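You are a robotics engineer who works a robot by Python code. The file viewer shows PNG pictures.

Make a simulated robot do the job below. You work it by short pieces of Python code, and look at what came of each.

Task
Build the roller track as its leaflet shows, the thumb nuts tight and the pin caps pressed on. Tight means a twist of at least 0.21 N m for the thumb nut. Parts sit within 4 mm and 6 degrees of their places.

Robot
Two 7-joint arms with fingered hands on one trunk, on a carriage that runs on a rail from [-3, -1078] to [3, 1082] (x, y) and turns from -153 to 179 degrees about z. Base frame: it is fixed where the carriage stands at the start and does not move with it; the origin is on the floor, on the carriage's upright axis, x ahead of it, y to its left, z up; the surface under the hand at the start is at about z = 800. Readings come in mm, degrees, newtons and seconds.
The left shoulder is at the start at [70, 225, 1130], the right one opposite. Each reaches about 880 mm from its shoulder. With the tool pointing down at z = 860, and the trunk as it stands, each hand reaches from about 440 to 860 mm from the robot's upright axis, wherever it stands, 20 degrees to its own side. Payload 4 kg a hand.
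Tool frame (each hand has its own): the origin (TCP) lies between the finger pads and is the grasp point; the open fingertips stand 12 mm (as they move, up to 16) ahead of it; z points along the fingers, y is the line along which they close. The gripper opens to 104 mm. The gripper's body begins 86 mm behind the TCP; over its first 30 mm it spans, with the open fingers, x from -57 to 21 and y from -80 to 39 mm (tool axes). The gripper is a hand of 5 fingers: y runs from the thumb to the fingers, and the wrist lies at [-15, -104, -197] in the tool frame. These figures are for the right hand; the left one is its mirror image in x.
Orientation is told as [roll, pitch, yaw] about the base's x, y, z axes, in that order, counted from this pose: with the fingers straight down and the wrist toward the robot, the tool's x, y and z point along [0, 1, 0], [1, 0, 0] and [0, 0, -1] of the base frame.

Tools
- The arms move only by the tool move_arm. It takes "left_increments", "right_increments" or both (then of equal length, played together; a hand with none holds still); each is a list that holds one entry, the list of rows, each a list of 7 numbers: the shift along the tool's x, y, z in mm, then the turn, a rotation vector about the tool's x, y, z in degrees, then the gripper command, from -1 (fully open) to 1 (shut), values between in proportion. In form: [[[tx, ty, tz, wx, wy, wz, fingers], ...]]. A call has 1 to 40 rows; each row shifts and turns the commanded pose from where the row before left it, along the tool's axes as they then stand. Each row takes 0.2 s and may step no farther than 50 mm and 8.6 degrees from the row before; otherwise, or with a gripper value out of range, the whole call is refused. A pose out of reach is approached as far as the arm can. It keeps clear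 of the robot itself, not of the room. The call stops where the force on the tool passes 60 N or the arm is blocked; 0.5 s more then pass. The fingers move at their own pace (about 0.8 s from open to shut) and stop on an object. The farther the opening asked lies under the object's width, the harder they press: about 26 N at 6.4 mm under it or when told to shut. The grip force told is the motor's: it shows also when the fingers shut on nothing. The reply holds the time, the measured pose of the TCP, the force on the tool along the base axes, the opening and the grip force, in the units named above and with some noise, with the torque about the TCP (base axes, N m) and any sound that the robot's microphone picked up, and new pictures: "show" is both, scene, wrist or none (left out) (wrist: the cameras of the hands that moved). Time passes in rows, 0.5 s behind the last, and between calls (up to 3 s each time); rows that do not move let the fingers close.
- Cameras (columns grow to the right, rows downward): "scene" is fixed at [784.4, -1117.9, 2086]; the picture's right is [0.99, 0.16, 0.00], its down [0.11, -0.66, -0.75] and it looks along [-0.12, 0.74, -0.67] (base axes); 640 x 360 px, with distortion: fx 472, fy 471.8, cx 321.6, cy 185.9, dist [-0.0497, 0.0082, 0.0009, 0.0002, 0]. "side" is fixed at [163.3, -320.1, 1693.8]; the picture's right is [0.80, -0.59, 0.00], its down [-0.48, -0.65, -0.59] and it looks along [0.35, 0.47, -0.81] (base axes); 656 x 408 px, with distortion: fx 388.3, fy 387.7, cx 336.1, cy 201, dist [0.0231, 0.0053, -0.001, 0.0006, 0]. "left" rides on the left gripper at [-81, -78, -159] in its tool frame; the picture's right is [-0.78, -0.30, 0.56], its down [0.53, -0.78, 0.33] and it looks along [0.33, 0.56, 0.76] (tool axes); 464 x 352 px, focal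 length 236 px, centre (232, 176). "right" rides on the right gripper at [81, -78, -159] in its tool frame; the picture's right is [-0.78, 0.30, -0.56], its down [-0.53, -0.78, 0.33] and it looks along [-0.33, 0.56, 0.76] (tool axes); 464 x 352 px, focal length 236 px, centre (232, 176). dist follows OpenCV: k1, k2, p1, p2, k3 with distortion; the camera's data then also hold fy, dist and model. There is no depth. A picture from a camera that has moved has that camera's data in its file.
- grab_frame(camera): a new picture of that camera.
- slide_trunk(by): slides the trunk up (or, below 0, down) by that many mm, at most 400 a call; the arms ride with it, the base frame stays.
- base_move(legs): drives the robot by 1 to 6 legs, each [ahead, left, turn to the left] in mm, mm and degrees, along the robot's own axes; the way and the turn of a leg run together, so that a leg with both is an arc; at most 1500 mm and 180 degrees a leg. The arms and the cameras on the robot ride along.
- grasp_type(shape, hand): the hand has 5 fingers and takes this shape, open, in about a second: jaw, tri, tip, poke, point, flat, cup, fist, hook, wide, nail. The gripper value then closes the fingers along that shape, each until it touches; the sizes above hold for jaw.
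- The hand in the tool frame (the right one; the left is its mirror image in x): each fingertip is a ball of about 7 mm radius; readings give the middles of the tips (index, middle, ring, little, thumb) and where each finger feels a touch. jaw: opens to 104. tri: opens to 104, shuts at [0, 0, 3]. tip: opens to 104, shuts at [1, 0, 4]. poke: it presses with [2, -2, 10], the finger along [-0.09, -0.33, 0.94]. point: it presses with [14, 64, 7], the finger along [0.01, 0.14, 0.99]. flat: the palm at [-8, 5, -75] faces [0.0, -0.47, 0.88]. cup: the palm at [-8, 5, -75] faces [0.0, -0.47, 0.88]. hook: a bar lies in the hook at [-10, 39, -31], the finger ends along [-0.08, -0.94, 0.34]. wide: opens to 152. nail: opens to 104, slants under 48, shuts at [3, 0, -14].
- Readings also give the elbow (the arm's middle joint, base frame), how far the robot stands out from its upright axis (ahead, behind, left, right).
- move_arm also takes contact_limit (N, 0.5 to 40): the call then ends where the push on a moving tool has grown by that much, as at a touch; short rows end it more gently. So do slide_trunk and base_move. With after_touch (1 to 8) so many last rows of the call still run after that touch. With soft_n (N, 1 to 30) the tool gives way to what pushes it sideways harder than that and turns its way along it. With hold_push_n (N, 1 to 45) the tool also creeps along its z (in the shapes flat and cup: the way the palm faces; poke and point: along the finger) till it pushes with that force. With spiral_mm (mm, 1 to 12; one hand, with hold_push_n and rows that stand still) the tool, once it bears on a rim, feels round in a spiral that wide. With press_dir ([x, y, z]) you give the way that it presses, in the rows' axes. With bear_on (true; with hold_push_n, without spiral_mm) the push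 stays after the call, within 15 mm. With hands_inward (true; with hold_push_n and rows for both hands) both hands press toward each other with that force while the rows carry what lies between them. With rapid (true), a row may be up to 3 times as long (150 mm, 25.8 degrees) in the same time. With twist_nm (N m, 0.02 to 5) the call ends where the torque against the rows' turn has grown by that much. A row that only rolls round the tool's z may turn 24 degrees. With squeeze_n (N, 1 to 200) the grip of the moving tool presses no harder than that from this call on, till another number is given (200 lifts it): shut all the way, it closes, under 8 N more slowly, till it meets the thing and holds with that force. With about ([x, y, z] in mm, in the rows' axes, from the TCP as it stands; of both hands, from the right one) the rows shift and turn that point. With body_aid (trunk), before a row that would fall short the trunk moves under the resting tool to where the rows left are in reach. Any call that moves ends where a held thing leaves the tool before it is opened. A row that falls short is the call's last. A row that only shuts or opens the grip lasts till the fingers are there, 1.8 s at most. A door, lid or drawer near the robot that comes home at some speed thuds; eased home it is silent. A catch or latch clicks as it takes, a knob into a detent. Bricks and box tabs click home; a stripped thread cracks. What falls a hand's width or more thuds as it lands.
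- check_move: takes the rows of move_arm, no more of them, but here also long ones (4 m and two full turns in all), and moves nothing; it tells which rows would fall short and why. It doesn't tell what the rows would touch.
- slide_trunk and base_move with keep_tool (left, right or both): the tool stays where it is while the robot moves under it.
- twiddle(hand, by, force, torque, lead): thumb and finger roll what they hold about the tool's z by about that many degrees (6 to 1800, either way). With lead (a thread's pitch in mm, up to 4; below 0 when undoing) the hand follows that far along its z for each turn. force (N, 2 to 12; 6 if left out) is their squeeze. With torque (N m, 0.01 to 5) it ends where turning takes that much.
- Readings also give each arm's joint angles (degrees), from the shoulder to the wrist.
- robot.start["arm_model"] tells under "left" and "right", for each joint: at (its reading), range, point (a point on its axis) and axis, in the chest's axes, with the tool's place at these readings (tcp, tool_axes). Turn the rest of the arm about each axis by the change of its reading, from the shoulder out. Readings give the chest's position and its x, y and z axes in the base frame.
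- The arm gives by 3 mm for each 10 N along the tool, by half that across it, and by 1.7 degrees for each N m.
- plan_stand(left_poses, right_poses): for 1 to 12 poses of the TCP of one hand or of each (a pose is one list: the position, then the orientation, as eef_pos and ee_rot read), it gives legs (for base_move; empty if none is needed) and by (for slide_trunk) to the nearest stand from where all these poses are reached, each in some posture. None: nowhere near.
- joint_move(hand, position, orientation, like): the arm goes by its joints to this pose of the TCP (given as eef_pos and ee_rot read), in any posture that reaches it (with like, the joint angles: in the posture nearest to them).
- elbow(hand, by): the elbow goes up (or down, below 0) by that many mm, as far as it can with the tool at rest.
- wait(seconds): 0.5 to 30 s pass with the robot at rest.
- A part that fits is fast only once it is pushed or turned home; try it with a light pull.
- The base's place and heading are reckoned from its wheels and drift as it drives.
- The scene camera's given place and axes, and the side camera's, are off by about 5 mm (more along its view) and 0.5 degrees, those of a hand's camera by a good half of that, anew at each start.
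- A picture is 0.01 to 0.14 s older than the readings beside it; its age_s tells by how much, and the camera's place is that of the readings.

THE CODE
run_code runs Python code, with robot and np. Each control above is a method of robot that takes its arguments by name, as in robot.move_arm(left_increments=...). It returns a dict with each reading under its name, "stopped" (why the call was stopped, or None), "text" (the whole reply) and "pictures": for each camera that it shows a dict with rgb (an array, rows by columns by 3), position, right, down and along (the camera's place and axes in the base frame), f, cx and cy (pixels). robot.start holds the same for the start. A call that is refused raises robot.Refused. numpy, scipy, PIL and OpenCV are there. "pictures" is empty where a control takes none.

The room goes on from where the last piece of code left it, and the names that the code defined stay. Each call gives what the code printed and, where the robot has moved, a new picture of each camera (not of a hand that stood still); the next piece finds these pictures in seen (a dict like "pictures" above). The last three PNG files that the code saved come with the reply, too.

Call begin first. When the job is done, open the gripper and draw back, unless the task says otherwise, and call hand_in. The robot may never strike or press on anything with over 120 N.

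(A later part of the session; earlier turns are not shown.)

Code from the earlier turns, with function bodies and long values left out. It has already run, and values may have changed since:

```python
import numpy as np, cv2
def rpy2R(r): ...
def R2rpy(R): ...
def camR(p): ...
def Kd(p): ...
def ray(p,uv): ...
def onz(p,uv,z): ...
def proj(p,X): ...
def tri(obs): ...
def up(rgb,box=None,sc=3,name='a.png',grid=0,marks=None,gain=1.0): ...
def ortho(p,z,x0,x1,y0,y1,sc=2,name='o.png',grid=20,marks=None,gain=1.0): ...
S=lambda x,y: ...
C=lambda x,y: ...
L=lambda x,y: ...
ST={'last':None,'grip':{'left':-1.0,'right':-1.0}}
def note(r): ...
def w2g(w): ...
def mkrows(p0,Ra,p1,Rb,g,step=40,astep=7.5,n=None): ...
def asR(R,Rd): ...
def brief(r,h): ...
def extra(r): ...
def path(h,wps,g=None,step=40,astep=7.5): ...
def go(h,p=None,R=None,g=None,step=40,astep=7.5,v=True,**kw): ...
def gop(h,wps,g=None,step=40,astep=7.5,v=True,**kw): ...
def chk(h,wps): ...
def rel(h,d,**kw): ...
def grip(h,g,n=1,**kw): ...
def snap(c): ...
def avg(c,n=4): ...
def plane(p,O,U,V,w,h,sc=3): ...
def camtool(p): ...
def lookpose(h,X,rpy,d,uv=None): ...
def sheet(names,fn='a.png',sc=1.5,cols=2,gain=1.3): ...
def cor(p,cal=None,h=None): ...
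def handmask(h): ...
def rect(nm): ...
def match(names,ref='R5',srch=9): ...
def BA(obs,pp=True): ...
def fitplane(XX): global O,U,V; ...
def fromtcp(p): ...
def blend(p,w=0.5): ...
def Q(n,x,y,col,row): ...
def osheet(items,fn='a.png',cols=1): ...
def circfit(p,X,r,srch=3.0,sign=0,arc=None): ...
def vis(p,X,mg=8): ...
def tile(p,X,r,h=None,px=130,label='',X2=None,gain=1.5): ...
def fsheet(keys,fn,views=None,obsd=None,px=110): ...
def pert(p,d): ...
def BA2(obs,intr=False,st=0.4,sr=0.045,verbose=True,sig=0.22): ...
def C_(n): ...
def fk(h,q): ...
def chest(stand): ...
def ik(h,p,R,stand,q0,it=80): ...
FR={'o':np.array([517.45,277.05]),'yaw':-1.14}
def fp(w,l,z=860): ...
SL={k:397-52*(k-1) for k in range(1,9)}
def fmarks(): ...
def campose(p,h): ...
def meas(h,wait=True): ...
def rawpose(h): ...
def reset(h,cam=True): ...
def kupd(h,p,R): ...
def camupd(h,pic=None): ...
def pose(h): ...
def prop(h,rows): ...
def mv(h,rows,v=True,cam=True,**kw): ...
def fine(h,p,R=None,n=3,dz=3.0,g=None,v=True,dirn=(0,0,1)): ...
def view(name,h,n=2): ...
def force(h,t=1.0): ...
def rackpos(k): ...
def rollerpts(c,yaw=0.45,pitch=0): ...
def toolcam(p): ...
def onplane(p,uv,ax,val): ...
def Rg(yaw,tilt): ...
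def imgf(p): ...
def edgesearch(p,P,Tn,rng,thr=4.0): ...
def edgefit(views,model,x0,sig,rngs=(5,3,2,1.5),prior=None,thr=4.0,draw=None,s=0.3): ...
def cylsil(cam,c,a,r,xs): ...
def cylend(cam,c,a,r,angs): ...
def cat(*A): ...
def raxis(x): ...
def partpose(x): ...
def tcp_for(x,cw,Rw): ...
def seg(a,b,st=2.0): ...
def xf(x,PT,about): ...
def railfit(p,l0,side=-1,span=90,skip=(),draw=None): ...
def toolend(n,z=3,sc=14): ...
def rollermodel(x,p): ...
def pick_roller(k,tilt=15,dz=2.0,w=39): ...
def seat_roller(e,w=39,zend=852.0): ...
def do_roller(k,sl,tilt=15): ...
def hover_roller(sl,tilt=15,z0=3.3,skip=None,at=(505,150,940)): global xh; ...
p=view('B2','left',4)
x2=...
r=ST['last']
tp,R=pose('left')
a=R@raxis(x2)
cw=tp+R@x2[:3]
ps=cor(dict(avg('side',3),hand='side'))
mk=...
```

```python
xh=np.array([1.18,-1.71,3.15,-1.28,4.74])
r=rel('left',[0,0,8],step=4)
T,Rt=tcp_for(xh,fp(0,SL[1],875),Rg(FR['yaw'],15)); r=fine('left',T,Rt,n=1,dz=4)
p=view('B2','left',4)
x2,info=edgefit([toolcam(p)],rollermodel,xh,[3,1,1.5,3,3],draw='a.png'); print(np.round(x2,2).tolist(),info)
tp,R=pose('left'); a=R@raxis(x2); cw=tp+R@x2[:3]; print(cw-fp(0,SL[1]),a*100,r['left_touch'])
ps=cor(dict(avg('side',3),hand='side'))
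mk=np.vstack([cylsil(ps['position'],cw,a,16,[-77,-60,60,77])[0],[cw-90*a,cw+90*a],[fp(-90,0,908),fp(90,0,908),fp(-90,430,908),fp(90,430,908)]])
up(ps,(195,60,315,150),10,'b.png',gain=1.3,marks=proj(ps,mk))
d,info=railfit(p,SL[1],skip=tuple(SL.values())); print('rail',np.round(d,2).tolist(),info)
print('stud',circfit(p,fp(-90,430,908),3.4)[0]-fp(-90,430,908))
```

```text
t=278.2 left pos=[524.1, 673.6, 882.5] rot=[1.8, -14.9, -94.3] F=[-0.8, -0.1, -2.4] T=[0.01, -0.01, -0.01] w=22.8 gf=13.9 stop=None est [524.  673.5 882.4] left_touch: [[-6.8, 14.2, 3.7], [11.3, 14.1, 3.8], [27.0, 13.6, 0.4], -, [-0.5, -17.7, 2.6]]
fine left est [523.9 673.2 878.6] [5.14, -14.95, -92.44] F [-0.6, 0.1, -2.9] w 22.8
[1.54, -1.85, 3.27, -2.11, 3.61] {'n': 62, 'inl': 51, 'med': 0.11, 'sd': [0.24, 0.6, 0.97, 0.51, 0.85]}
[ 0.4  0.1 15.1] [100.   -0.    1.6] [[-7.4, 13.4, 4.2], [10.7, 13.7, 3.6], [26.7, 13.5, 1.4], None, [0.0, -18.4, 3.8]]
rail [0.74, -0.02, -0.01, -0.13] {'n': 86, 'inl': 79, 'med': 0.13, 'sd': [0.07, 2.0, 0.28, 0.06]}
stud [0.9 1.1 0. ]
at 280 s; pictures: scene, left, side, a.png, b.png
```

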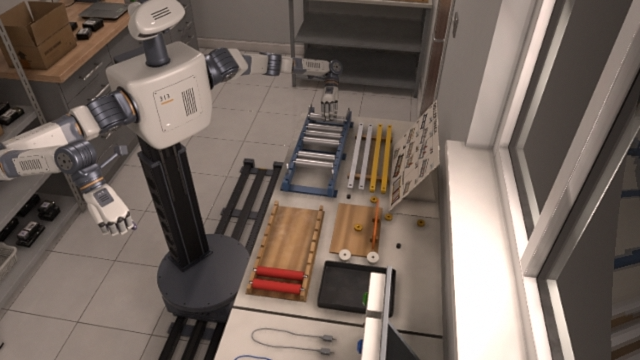

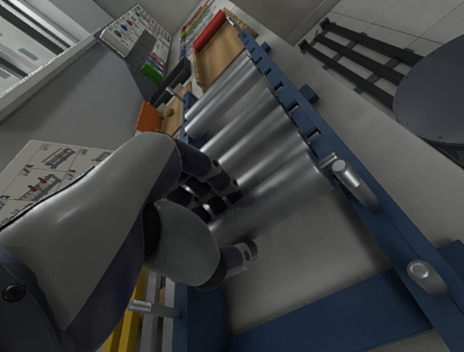

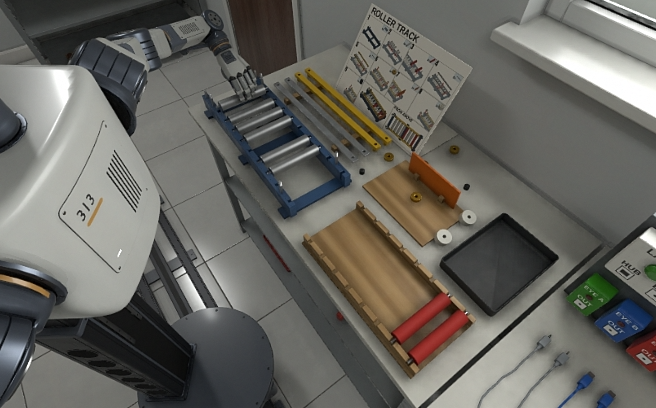

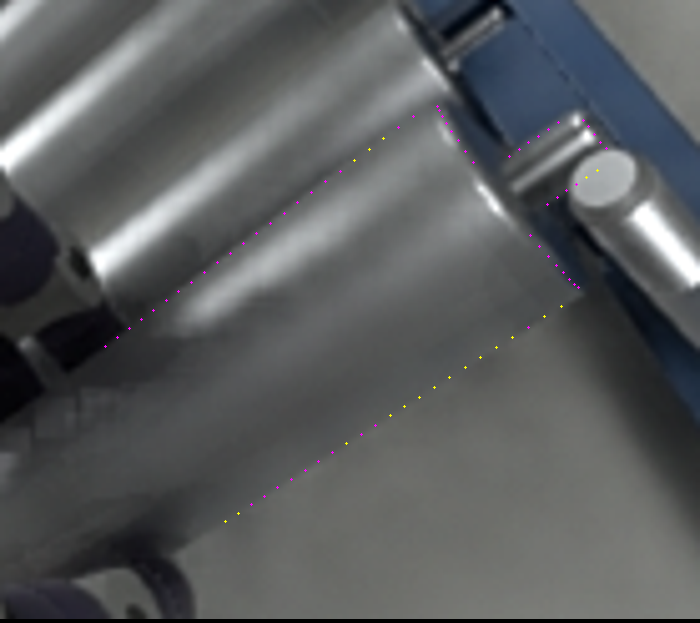

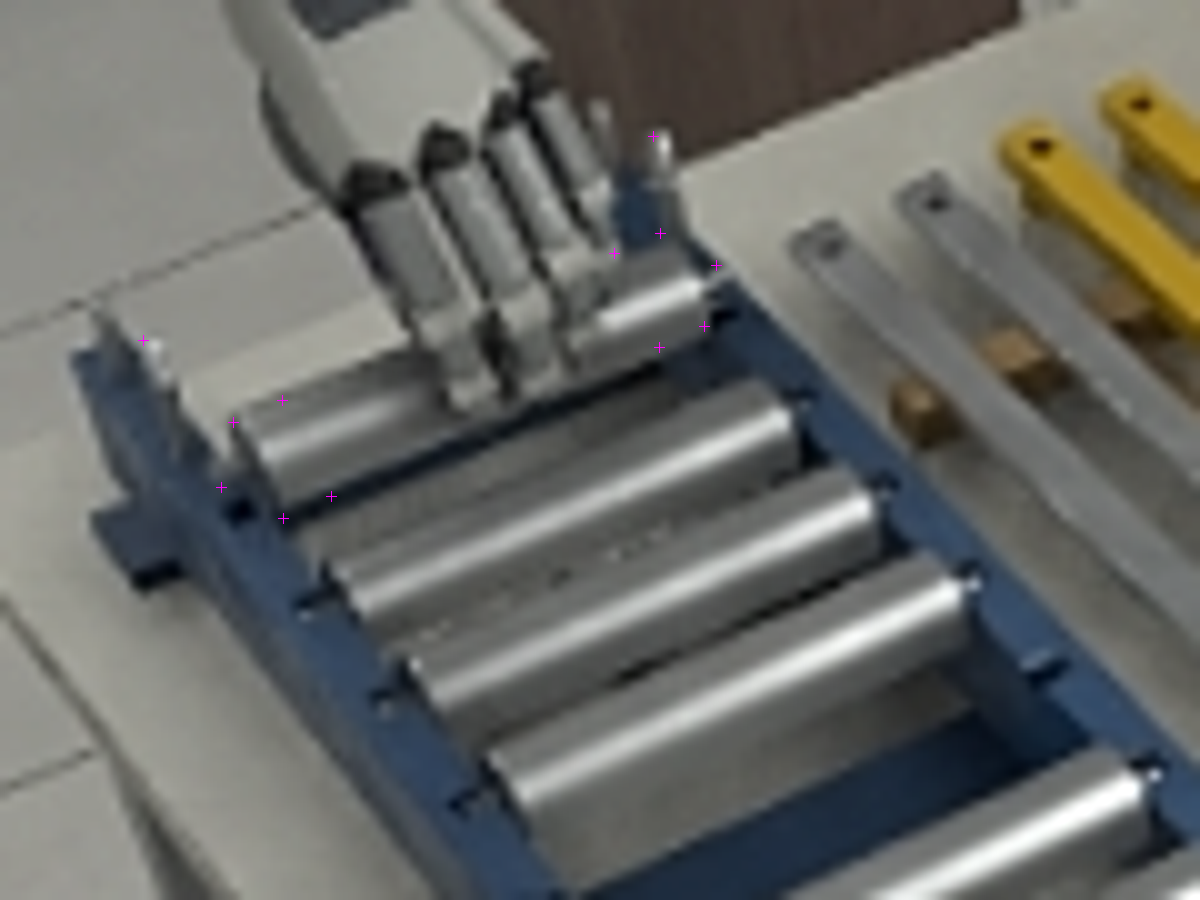

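```python
def sidecal(ps,pts):
    """shift the side camera's centre so that known stud tops fall on their place"""
    q=dict(ps); return q
def fullroller(x,p):
    if p.get('hand')=='side':
        return cylsil(p['position'],x[:3],raxis(x),16,np.r_[np.arange(-72,-20,4),np.arange(55,73,4)])
    return rollermodel(x,p)
ps=cor(dict(avg('side',4),hand='side'))
for sl in (2,3):
    xs,info=edgefit([ps],lambda x,p:cylsil(p['position'],x[:3],raxis(x),16,np.arange(-72,73,4)),np.r_[fp(0,SL[sl],853.3),FR['yaw'],0],[.1,3,.1,2,.1],rngs=(2,1.5)); print(sl,xs-np.r_[fp(0,SL[sl],853.3),FR['yaw'],0],info)
for x0 in ([*cw,-1,0],[*cw,0,-1.5]):
    xs,info=edgefit([p,ps],fullroller,x0,[2,2,2,3,3],rngs=(3,2,1.5),draw='a.png'); print(xs-np.r_[fp(0,SL[1]),FR['yaw'],0],info)
```

```text
2 [-0.  -3.  -0.   0.9  0. ] {'n': 74, 'inl': 38, 'med': 0.59, 'sd': [0.1, 0.65, 0.1, 0.75, 0.1]}
3 [-0.  -6.1 -0.   0.4  0. ] {'n': 61, 'inl': 38, 'med': 0.16, 'sd': [0.1, 0.48, 0.1, 0.62, 0.1]}
[-0.3  0.1 15.  -0.4 -0.8] {'n': 101, 'inl': 86, 'med': 0.14, 'sd': [0.18, 0.32, 0.29, 0.32, 0.31]}
[-0.4  0.1 14.9 -0.4 -0.8] {'n': 103, 'inl': 84, 'med': 0.14, 'sd': [0.18, 0.32, 0.29, 0.32, 0.31]}
at 280 s; pictures: a.png
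```

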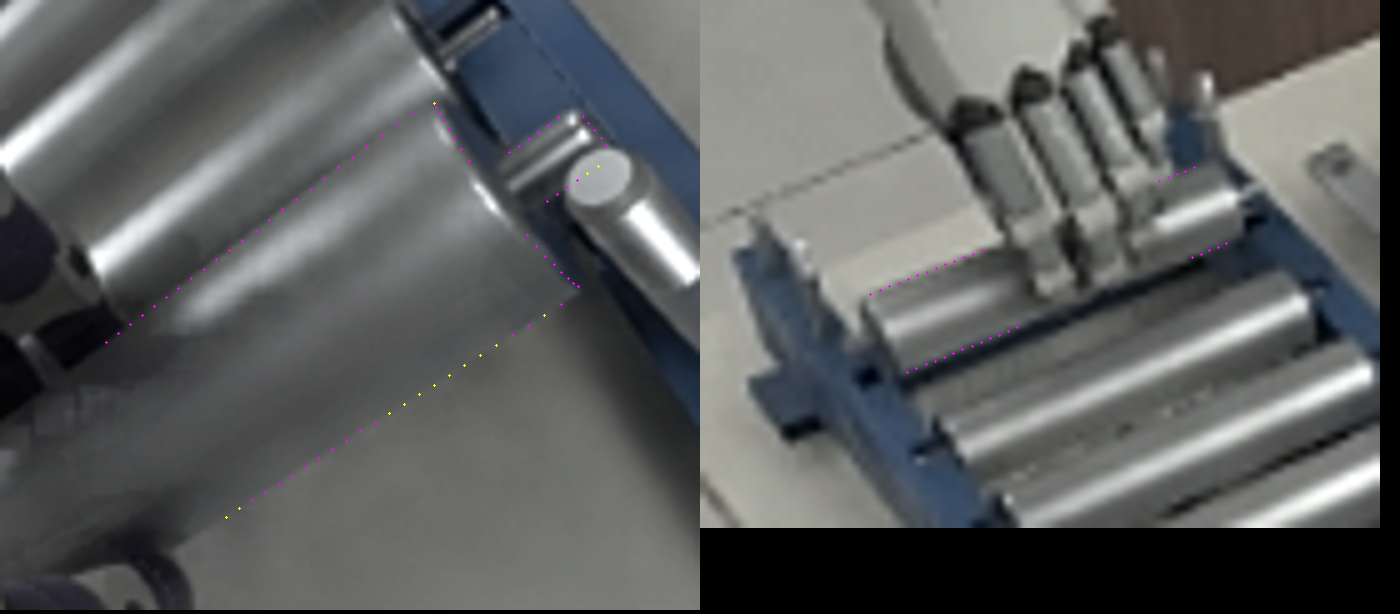

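```python
print(seat_roller(np.array([-1.0,-0.8,4.0]))); up(snap('side'),(190,60,380,230),6,'b.png',gain=1.2)
```

```text
t=283.9 left pos=[524.4, 673.2, 856.5] rot=[4.8, -15.1, -92.1] F=[-1.0, -0.4, -1.3] T=[0.01, 0.0, -0.02] w=23.9 gf=14.1 stop=None est [524.8 673.9 855.8] left_touch: [[-5.8, 13.8, 4.7], [11.0, 13.3, 3.2], [26.9, 14.2, 1.5], -, [1.1, -17.9, 3.3]]
centre z 852.1 F [ 0.2 -0.5 -1.4] T [-0.03, -0.07, -0.01]
t=288.1 left pos=[523.5, 673.6, 886.3] rot=[4.8, -15.0, -92.1] F=[0.1, 0.7, 0.5] T=[0.0, 0.01, -0.02] w=39.3 gf=0.1 stop=None est [524.5 673.8 886.3] 
True
at 289 s; pictures: scene, left, side, c.png, b.png
```

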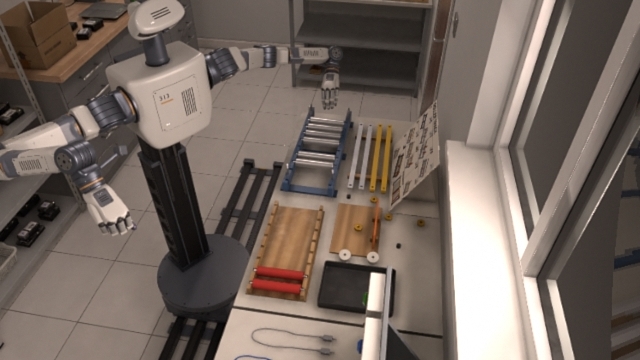

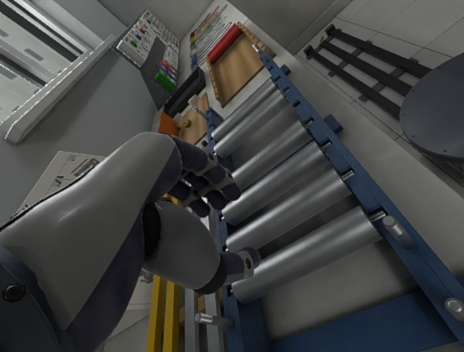

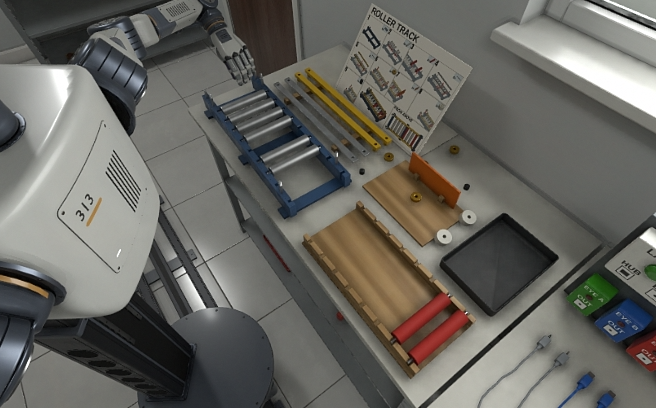

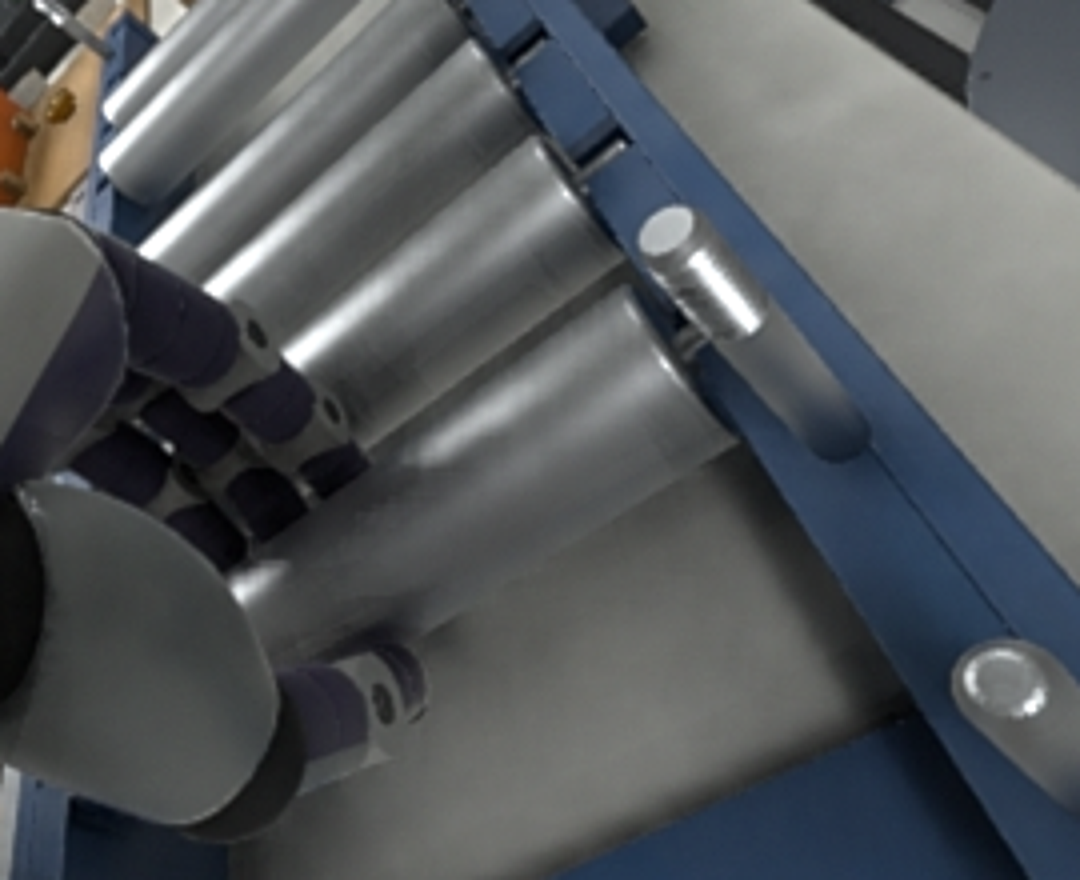

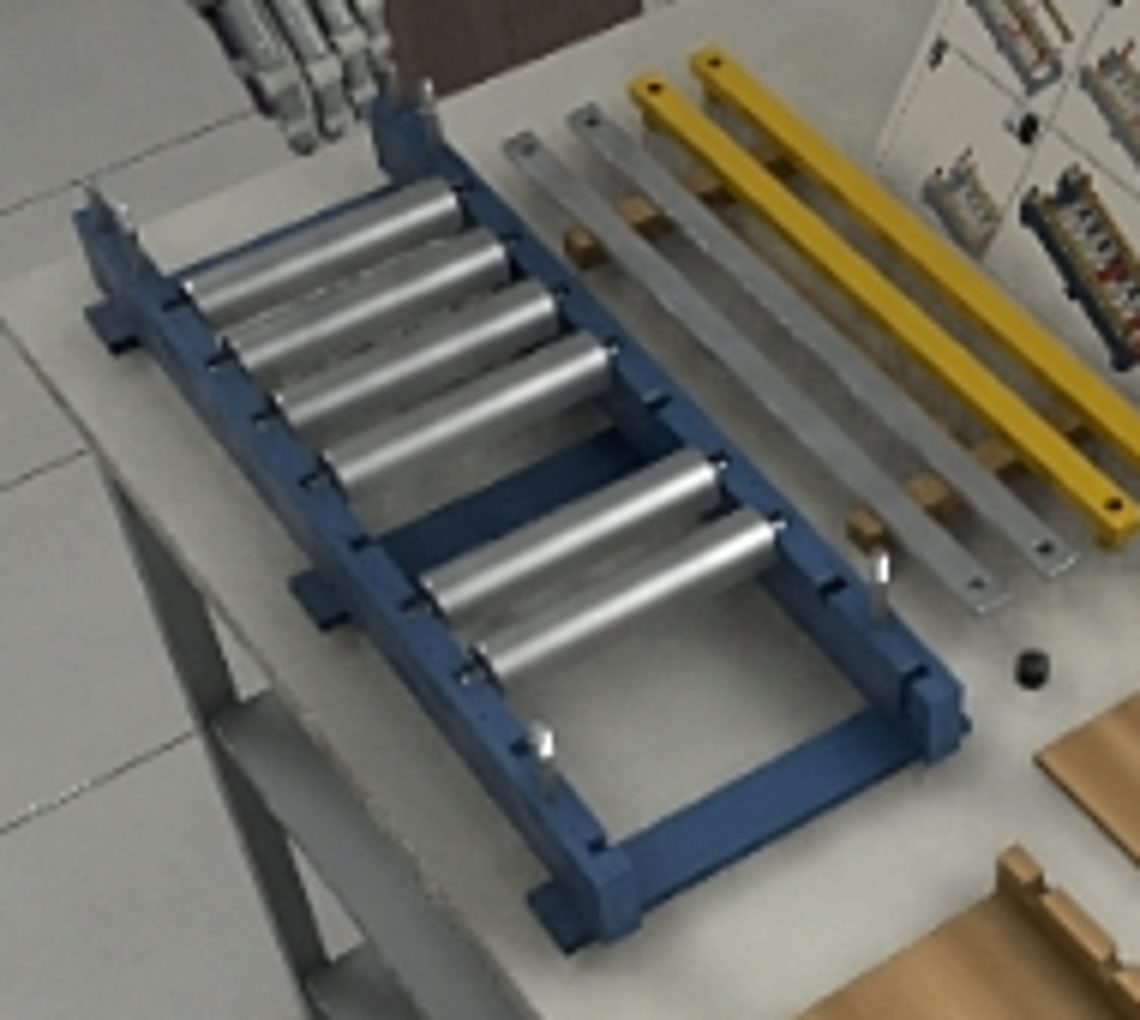

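```python
def pick_roller(k,tilt=15,dz=2.0,w=39,sq=16):
    Rk=Rg(0.45,tilt); c=rackpos(k)+[-0.3,1.2,-0.5]; T=c-dz*Rk[:,2]
    p0,_=pose('left')
    r=gop('left',[([p0[0],p0[1],max(p0[2],945)],None),([T[0],T[1],945],Rk)],g=w2g(w),v=False); assert not r['stopped'] and 'out of reach' not in r['text']
    r=fine('left',T+[0,0,22],Rk,n=2)
    r=go('left',T,Rk,step=4,contact_limit=5)
    if r['stopped']: return False
    p=view('B0','left'); x0,info=edgefit([toolcam(p)],rollermodel,[0,0,dz+.7,0,0],[3,1,1.5,1,1]); print('before grip',np.round(x0,2).tolist(),info)
    r=grip('left',1,squeeze_n=sq); r=grip('left',1,2)
    r=rel('left',[0,0,30],step=6); f=force('left'); print('weight',f)
    if r['stopped'] or f[2]>-0.8: return False
    r=rel('left',[0,0,945-pose('left')[0][2]],v=False); return True
def hover_roller(sl,tilt=15,z0=3.3,skip=None,at=(505,150,940)):
    global xh
    Rp=Rg(FR['yaw'],tilt)
    r=go('left',at,Rp,v=False); assert not r['stopped'] and 'out of reach' not in r['text']
    p=view('B1','left',3); xh,info=edgefit([toolcam(p)],rollermodel,[0.8,-.4,z0,-1.6,0],[2,.6,1.0,1.5,2]); print('in hand',np.round(xh,2).tolist(),info)
    assert info['inl']>40
    T,Rt=tcp_for(xh,fp(0,SL[sl],873),Rp)
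    r=go('left',[T[0],T[1],938],Rt,v=False); assert not r['stopped'] and 'out of reach' not in r['text']
    r=fine('left',T,Rt,n=2,dz=6)
    p=view('B2','left',3); x2,info=edgefit([toolcam(p)],rollermodel,xh,[1,.5,.7,1,2],draw='a.png'); print('in hand',np.round(x2,2).tolist(),info)
    xh=x2; tp,R=pose('left'); a=R@raxis(xh)
    d,info=railfit(p,SL[sl],skip=skip or tuple(SL.values()),draw='b.png'); print('rail',np.round(d,2).tolist(),info)
    e=tp+R@xh[:3]-fp(0,SL[sl],871)-d[:3]; print('error',e,'yaw',np.degrees(np.arctan2(a[1],a[0]))-FR['yaw'],'pitch',np.degrees(a[2]))
    ps=cor(dict(avg('side',3),hand='side')); cw=tp+R@xh[:3]
    up(ps,(230,100,360,210),8,'c.png',gain=1.3,marks=proj(ps,cylsil(ps['position'],cw,a,16,[-77,-60,60,77])[0]))
    return e
if pick_roller(6): e=hover_roller(5,6)
```

```text
fine left est [ 500.9 -187.6  856.4] [-0.16, -15.01, -89.45] F [0.3, 0.2, -0.6] w 39.3
t=298.4 left pos=[501.3, -187.8, 834.2] rot=[-0.1, -15.2, -89.8] F=[0.0, 0.3, 1.3] T=[0.02, 0.0, -0.03] w=39.3 gf=0.1 stop=None est [ 501.2 -187.7  834.5] 
before grip [-0.78, -1.02, 3.93, 0.05, -0.28] {'n': 73, 'inl': 69, 'med': 0.14, 'sd': [0.2, 0.47, 0.86, 0.42, 0.74]}
t=300.2 left pos=[501.5, -188.0, 834.2] rot=[0.0, -15.2, -89.9] F=[1.3, 0.7, -0.2] T=[-0.01, -0.03, -0.08] w=28.0 gf=16.0 stop=None est [ 501.2 -187.7  834.5] left_mean force: [-0.05, -0.2, 0.2] | left_touch: [[-6.1, 15.2, 4.2], [11.0, 14.9, 4.7], [28.1, 15.5, 1.5], -, [-0.6, -15.7, 2.2]] | right_mean force: [-0.04, -0.07, 0.01]
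t=300.8 left pos=[501.6, -188.1, 834.3] rot=[-0.1, -15.2, -89.9] F=[-0.3, 0.5, -0.7] T=[-0.01, -0.02, -0.06] w=27.4 gf=15.8 stop=None est [ 501.2 -187.7  834.5] left_mean force: [0.21, -0.18, 0.45] | left_touch: [[-5.8, 15.7, 3.5], [11.0, 14.9, 3.8], [28.3, 14.8, 0.7], -, [0.1, -16.0, 2.3]] | right_mean force: [0.09, -0.05, -0.06]
t=302.3 left pos=[503.8, -187.6, 865.5] rot=[-0.1, -15.2, -89.8] F=[0.1, -0.5, -1.6] T=[-0.03, 0.0, -0.01] w=27.3 gf=16.2 stop=None est [ 501.8 -187.7  864.9] left_touch: [[-6.1, 15.9, 3.7], [10.9, 14.3, 4.0], [26.8, 13.9, 1.1], -, [-0.9, -16.3, 3.3]]
weight [-0.1 -0.1 -1.9]
in hand [-0.2, -0.49, 4.34, -2.36, -2.26] {'n': 80, 'inl': 73, 'med': 0.1, 'sd': [0.14, 0.33, 0.67, 0.38, 0.76]}
fine left est [521.4 465.9 877.7] [-2.06, -6.14, -93.56] F [0.1, -0.5, -1.4] w 26.6
in hand [-0.16, -0.31, 4.15, -2.38, -1.47] {'n': 80, 'inl': 69, 'med': 0.12, 'sd': [0.16, 0.27, 0.55, 0.4, 0.76]}
rail [0.17, -0.0, -0.03, -0.13] {'n': 80, 'inl': 65, 'med': 0.16, 'sd': [0.09, 2.0, 0.29, 0.06]}
error [-0.3 -0.2  2.6] yaw -0.11726765278800655 pitch -0.8446338737592379
at 312 s; pictures: scene, left, side, a.png, b.png, c.png
```

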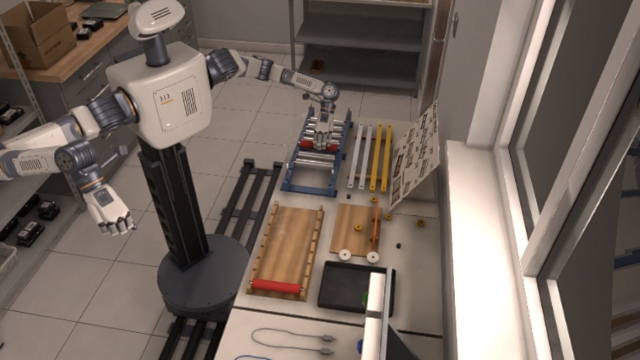

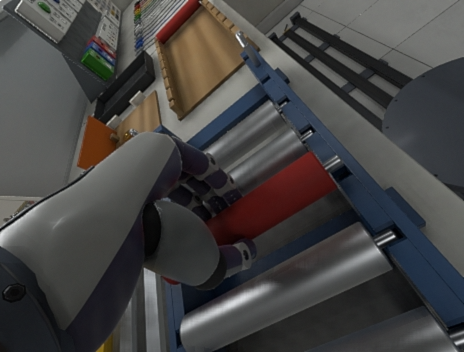

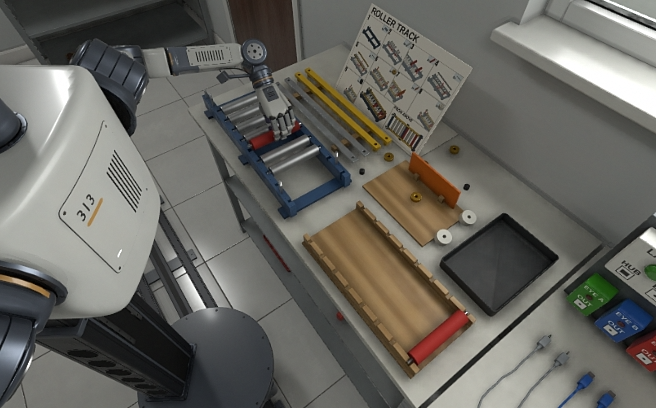

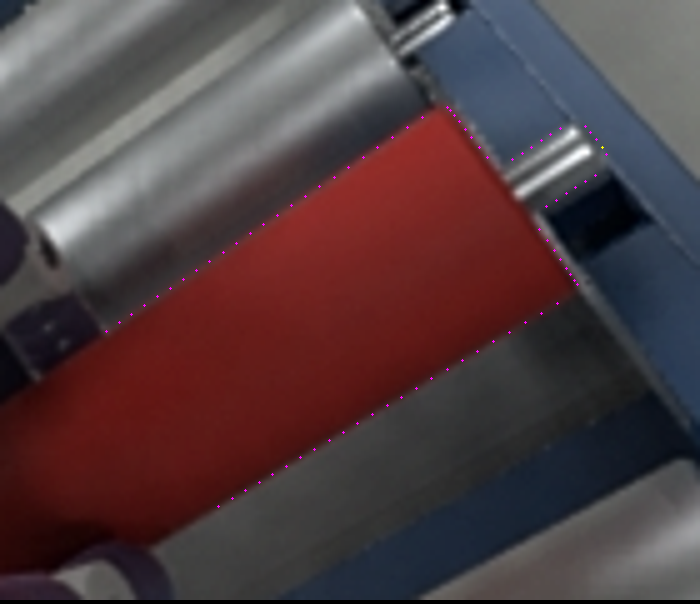

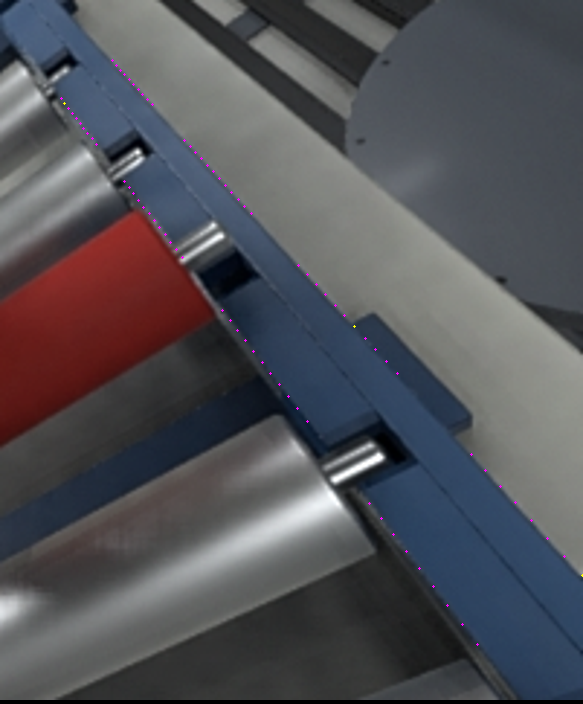

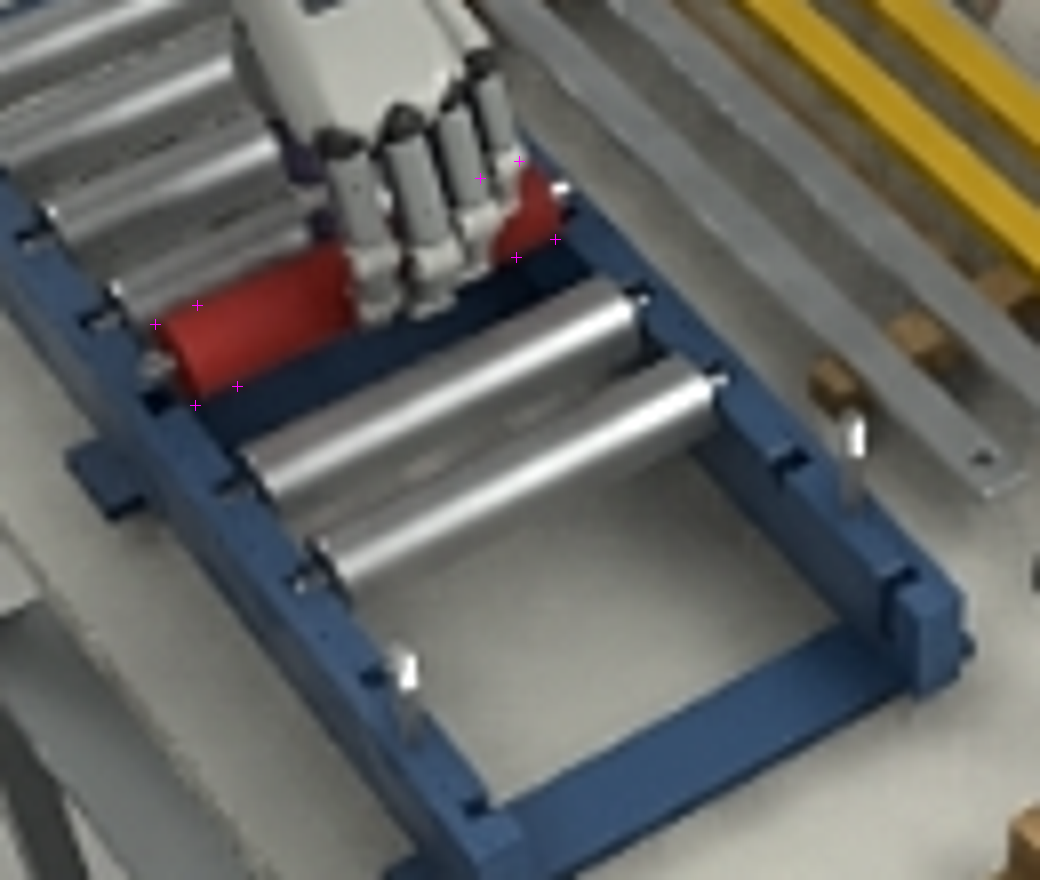

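```python
e[1]=-0.6
print(seat_roller(e,w=34,zend=854.0)); up(snap('side'),(190,60,380,230),6,'b.png',gain=1.2)
```

```text
t=315.5 left pos=[521.3, 466.4, 856.9] rot=[-2.0, -6.1, -93.6] F=[-1.1, -0.6, -0.8] T=[-0.04, -0.05, -0.03] w=27.6 gf=16.2 stop=None est [521.8 466.5 858.1] left_touch: [[-6.1, 15.5, 4.5], [10.1, 15.0, 2.9], [26.4, 14.1, 1.1], -, [-0.2, -15.2, 3.4]]
centre z 853.9 F [-0.1 -0.2 -0.8] T [-0.02, -0.05, -0.02]
t=319.7 left pos=[522.8, 467.3, 887.8] rot=[-2.0, -6.2, -93.6] F=[-0.2, 0.0, -0.5] T=[-0.02, -0.01, -0.01] w=34.4 gf=0.1 stop=None est [522.2 466.7 888. ] 
True
at 321 s; pictures: scene, left, side, c.png, b.png
```

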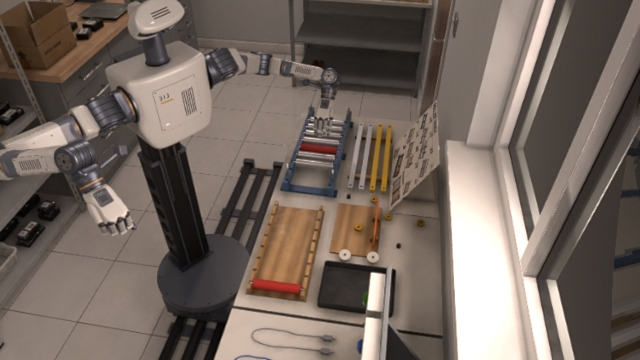

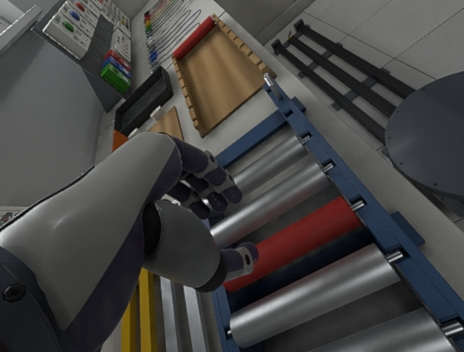

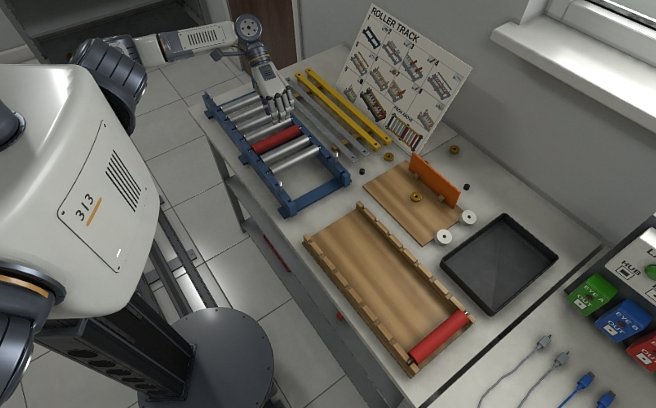

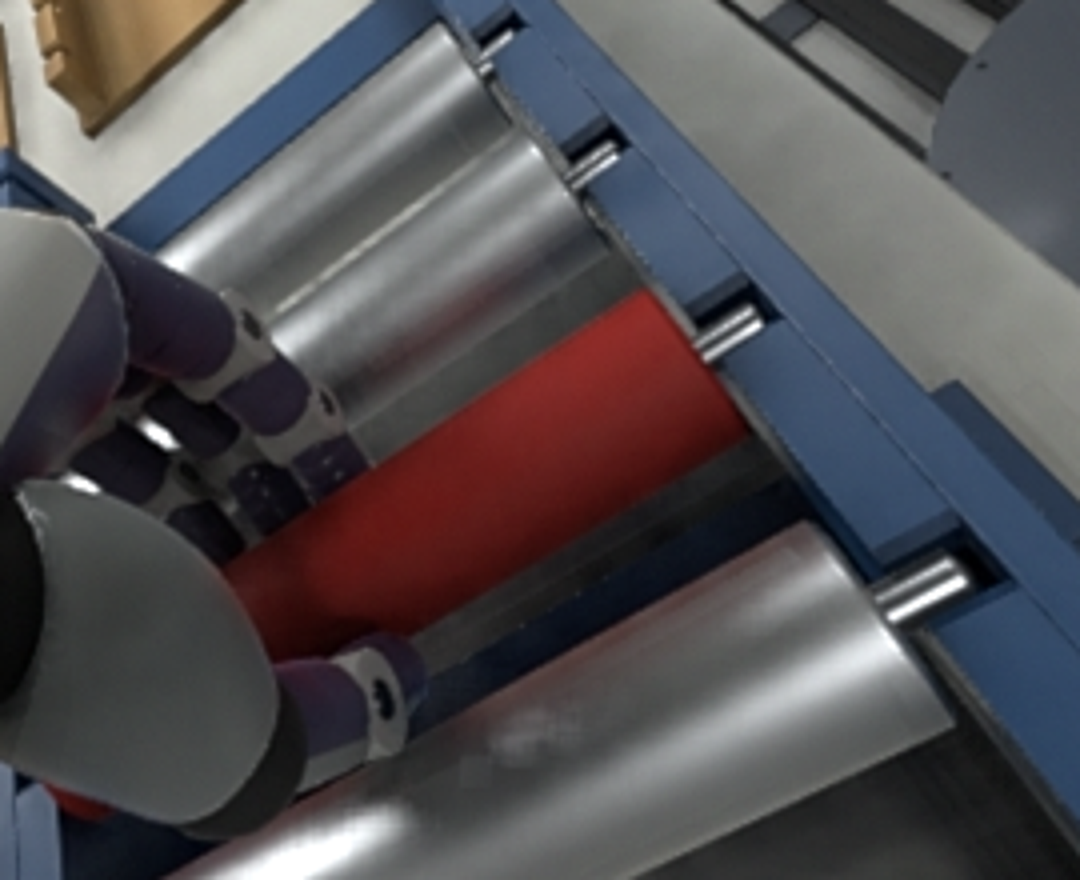

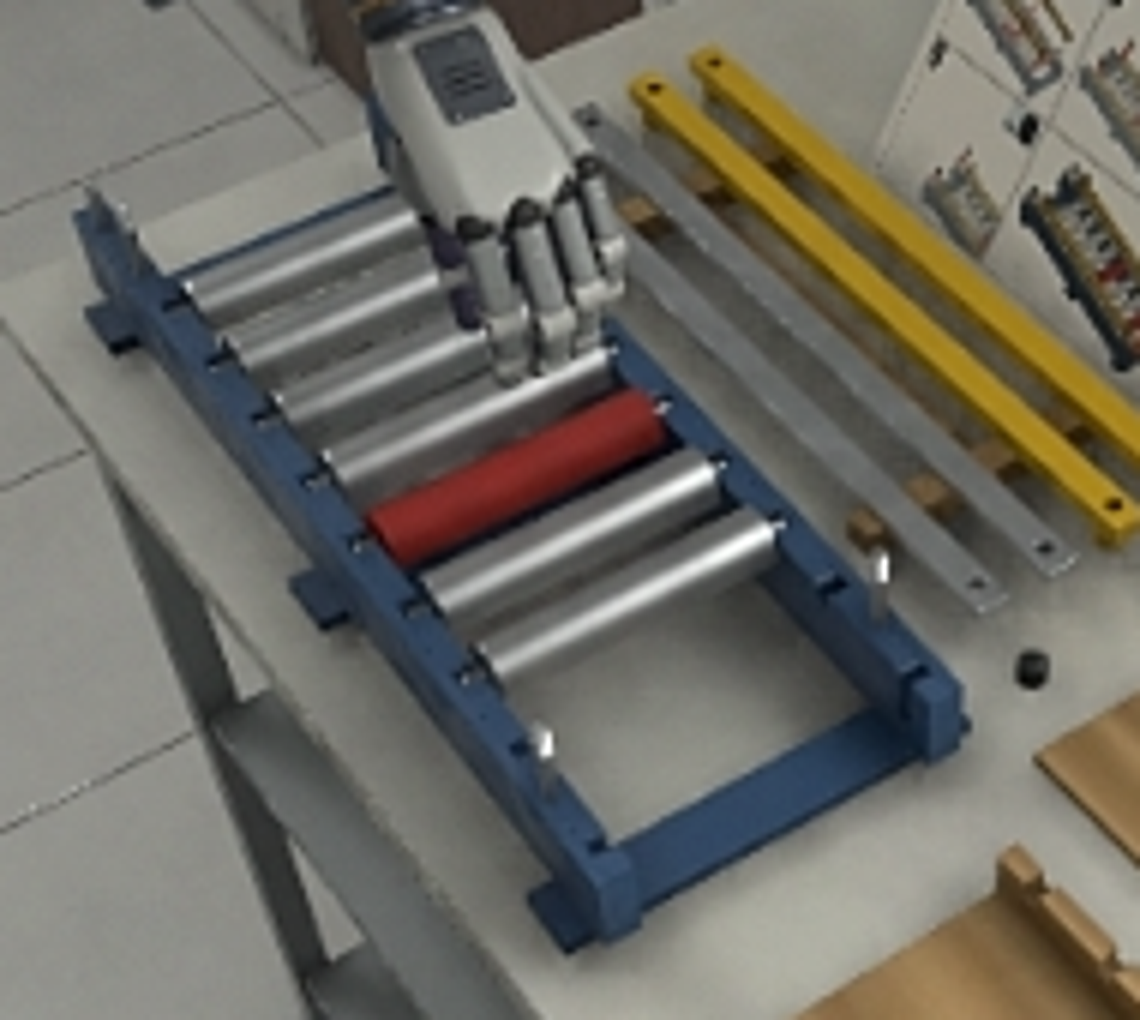

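```python
if pick_roller(7,tilt=10): e=hover_roller(8,0)
```

```text
fine left est [ 501.6 -239.7  856.3] [-0.13, -9.91, -89.44] F [0.1, 0.7, -0.3] w 39.2
t=329.3 left pos=[501.2, -240.0, 833.0] rot=[-0.3, -9.9, -89.3] F=[-0.3, 0.3, 0.0] T=[0.01, 0.02, 0.02] w=39.2 gf=0.1 stop=None est [ 501.4 -239.9  834.1] 
before grip [-0.6, -0.01, 3.06, -0.12, -0.61] {'n': 74, 'inl': 70, 'med': 0.06, 'sd': [0.2, 0.43, 0.79, 0.41, 0.73]}
t=331.1 left pos=[501.4, -239.9, 832.6] rot=[-0.2, -9.9, -89.4] F=[0.6, -0.7, -0.1] T=[0.0, -0.02, 0.0] w=28.4 gf=16.2 stop=None est [ 501.5 -239.9  833.8] left_mean force: [0.05, -0.35, 0.1] | left_touch: [[-5.7, 16.7, 2.3], [10.5, 17.4, 2.8], [28.1, 16.2, 1.1], -, [0.0, -14.4, 2.1]] | right_mean force: [-0.14, -0.01, -0.09]
t=331.6 left pos=[501.5, -240.0, 832.7] rot=[-0.2, -9.9, -89.4] F=[1.2, 0.3, 0.6] T=[0.0, -0.05, -0.02] w=28.0 gf=16.2 stop=None est [ 501.5 -239.9  833.8] left_mean force: [0.17, 0.14, 0.16] | left_touch: [[-5.3, 17.3, 3.1], [11.0, 16.5, 3.2], [27.8, 16.3, 1.2], -, [-0.8, -15.6, 2.1]] | right_mean force: [-0.29, 0.04, 0.14]
t=333.0 left pos=[502.9, -240.2, 863.3] rot=[-0.2, -9.9, -89.3] F=[0.0, -0.8, -1.3] T=[0.01, 0.01, -0.06] w=26.8 gf=15.7 stop=None est [ 501.8 -240.   863.9] left_touch: [[-6.3, 17.1, 4.2], [11.2, 15.0, 3.1], [27.1, 15.3, 1.1], -, [-1.1, -15.2, 3.0]]
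weight [ 0.1  0.2 -2. ]
in hand [0.18, 0.53, 3.1, -2.21, -2.04] {'n': 75, 'inl': 72, 'med': 0.08, 'sd': [0.13, 0.34, 0.63, 0.36, 0.68]}
fine left est [518.1 310.5 876.3] [-2.04, -0.14, -93.42] F [-0.2, 0.4, -2.6] w 25.8
in hand [0.24, 0.43, 3.21, -1.77, -2.67] {'n': 81, 'inl': 69, 'med': 0.08, 'sd': [0.15, 0.27, 0.54, 0.38, 0.8]}
rail [0.72, -0.01, -0.02, 0.01] {'n': 75, 'inl': 53, 'med': 0.27, 'sd': [0.1, 2.0, 0.29, 0.08]}
error [-0.7  0.   2.1] yaw -0.5142125082588538 pitch 0.622727125525386
at 343 s; pictures: scene, left, side, a.png, b.png, c.png
```

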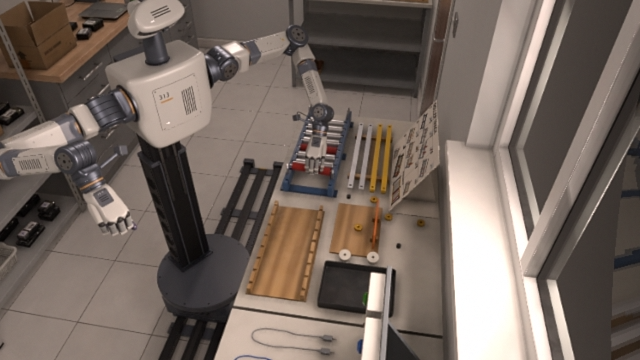

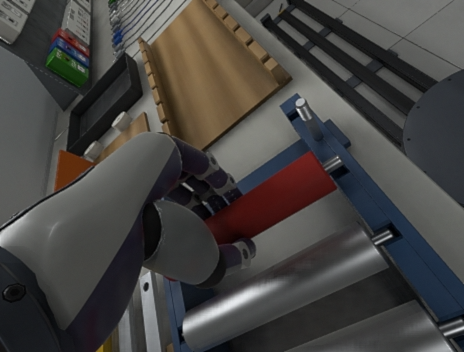

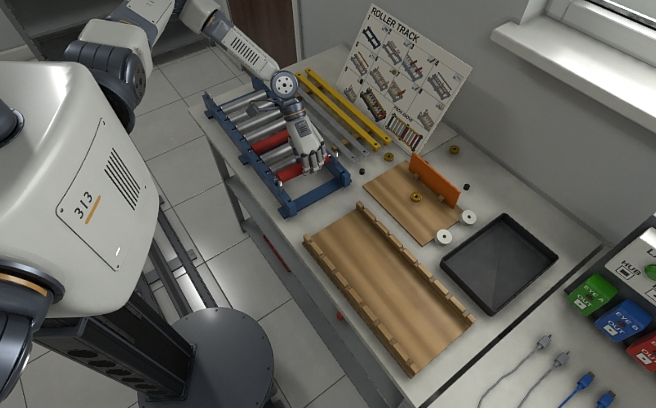

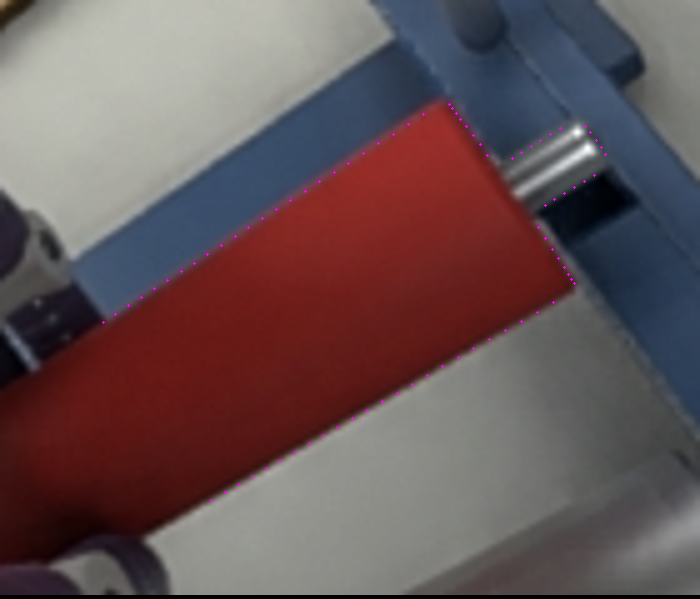

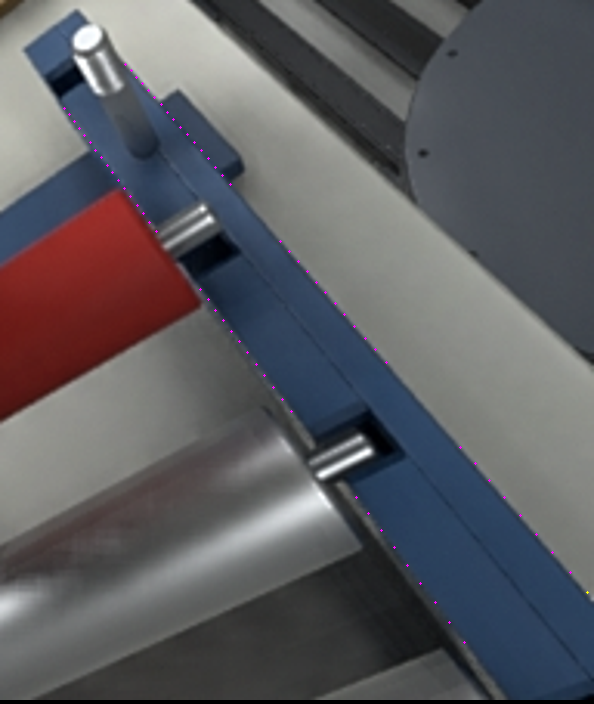

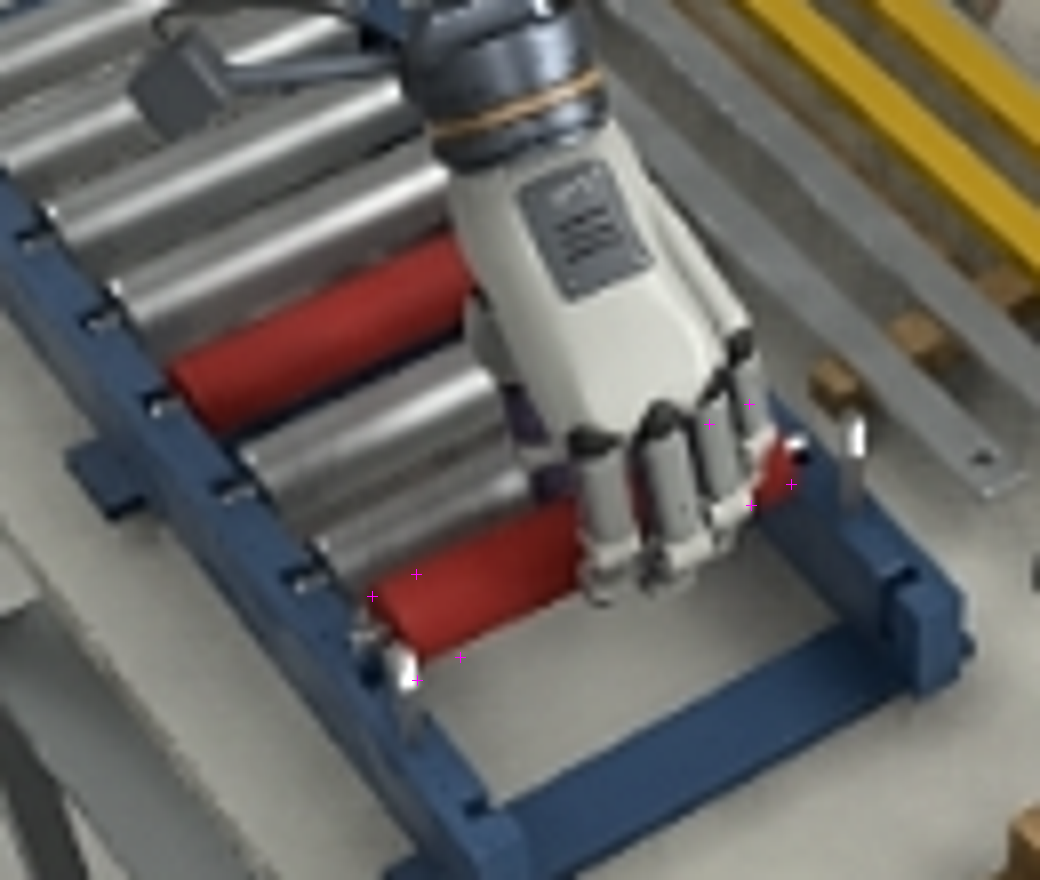

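```python
p=C_('B2'); ps=cor(dict(avg('side',4),hand='side')); tp,R=pose('left'); cw=tp+R@xh[:3]
def fullroller(x,p):
    if p.get('hand')=='side':
        return cylsil(p['position'],x[:3],raxis(x),15.5,np.r_[np.arange(-66,-16,2),np.arange(68,75,2)])
    return rollermodel(x,p)
xs,info=edgefit([p,ps],fullroller,[*cw,-1,-1],[2,1,1,3,3],rngs=(3,2,1.5),draw='a.png'); print(xs-np.r_[fp(0,SL[8]),FR['yaw'],0],info)
a=R.T@raxis(xs); xh=np.r_[R.T@(xs[:3]-tp),np.degrees(np.arctan2(a[1],a[0])),np.degrees(np.arctan2(a[2],a[0]))]; print(xh)
```

```text
[-0.4  0.2 13.6 -1.6 -1.7] {'n': 131, 'inl': 123, 'med': 0.11, 'sd': [0.15, 0.21, 0.39, 0.24, 0.45]}
[-0.2  0.3  2.7 -0.6 -0.3]
at 343 s; pictures: a.png
```

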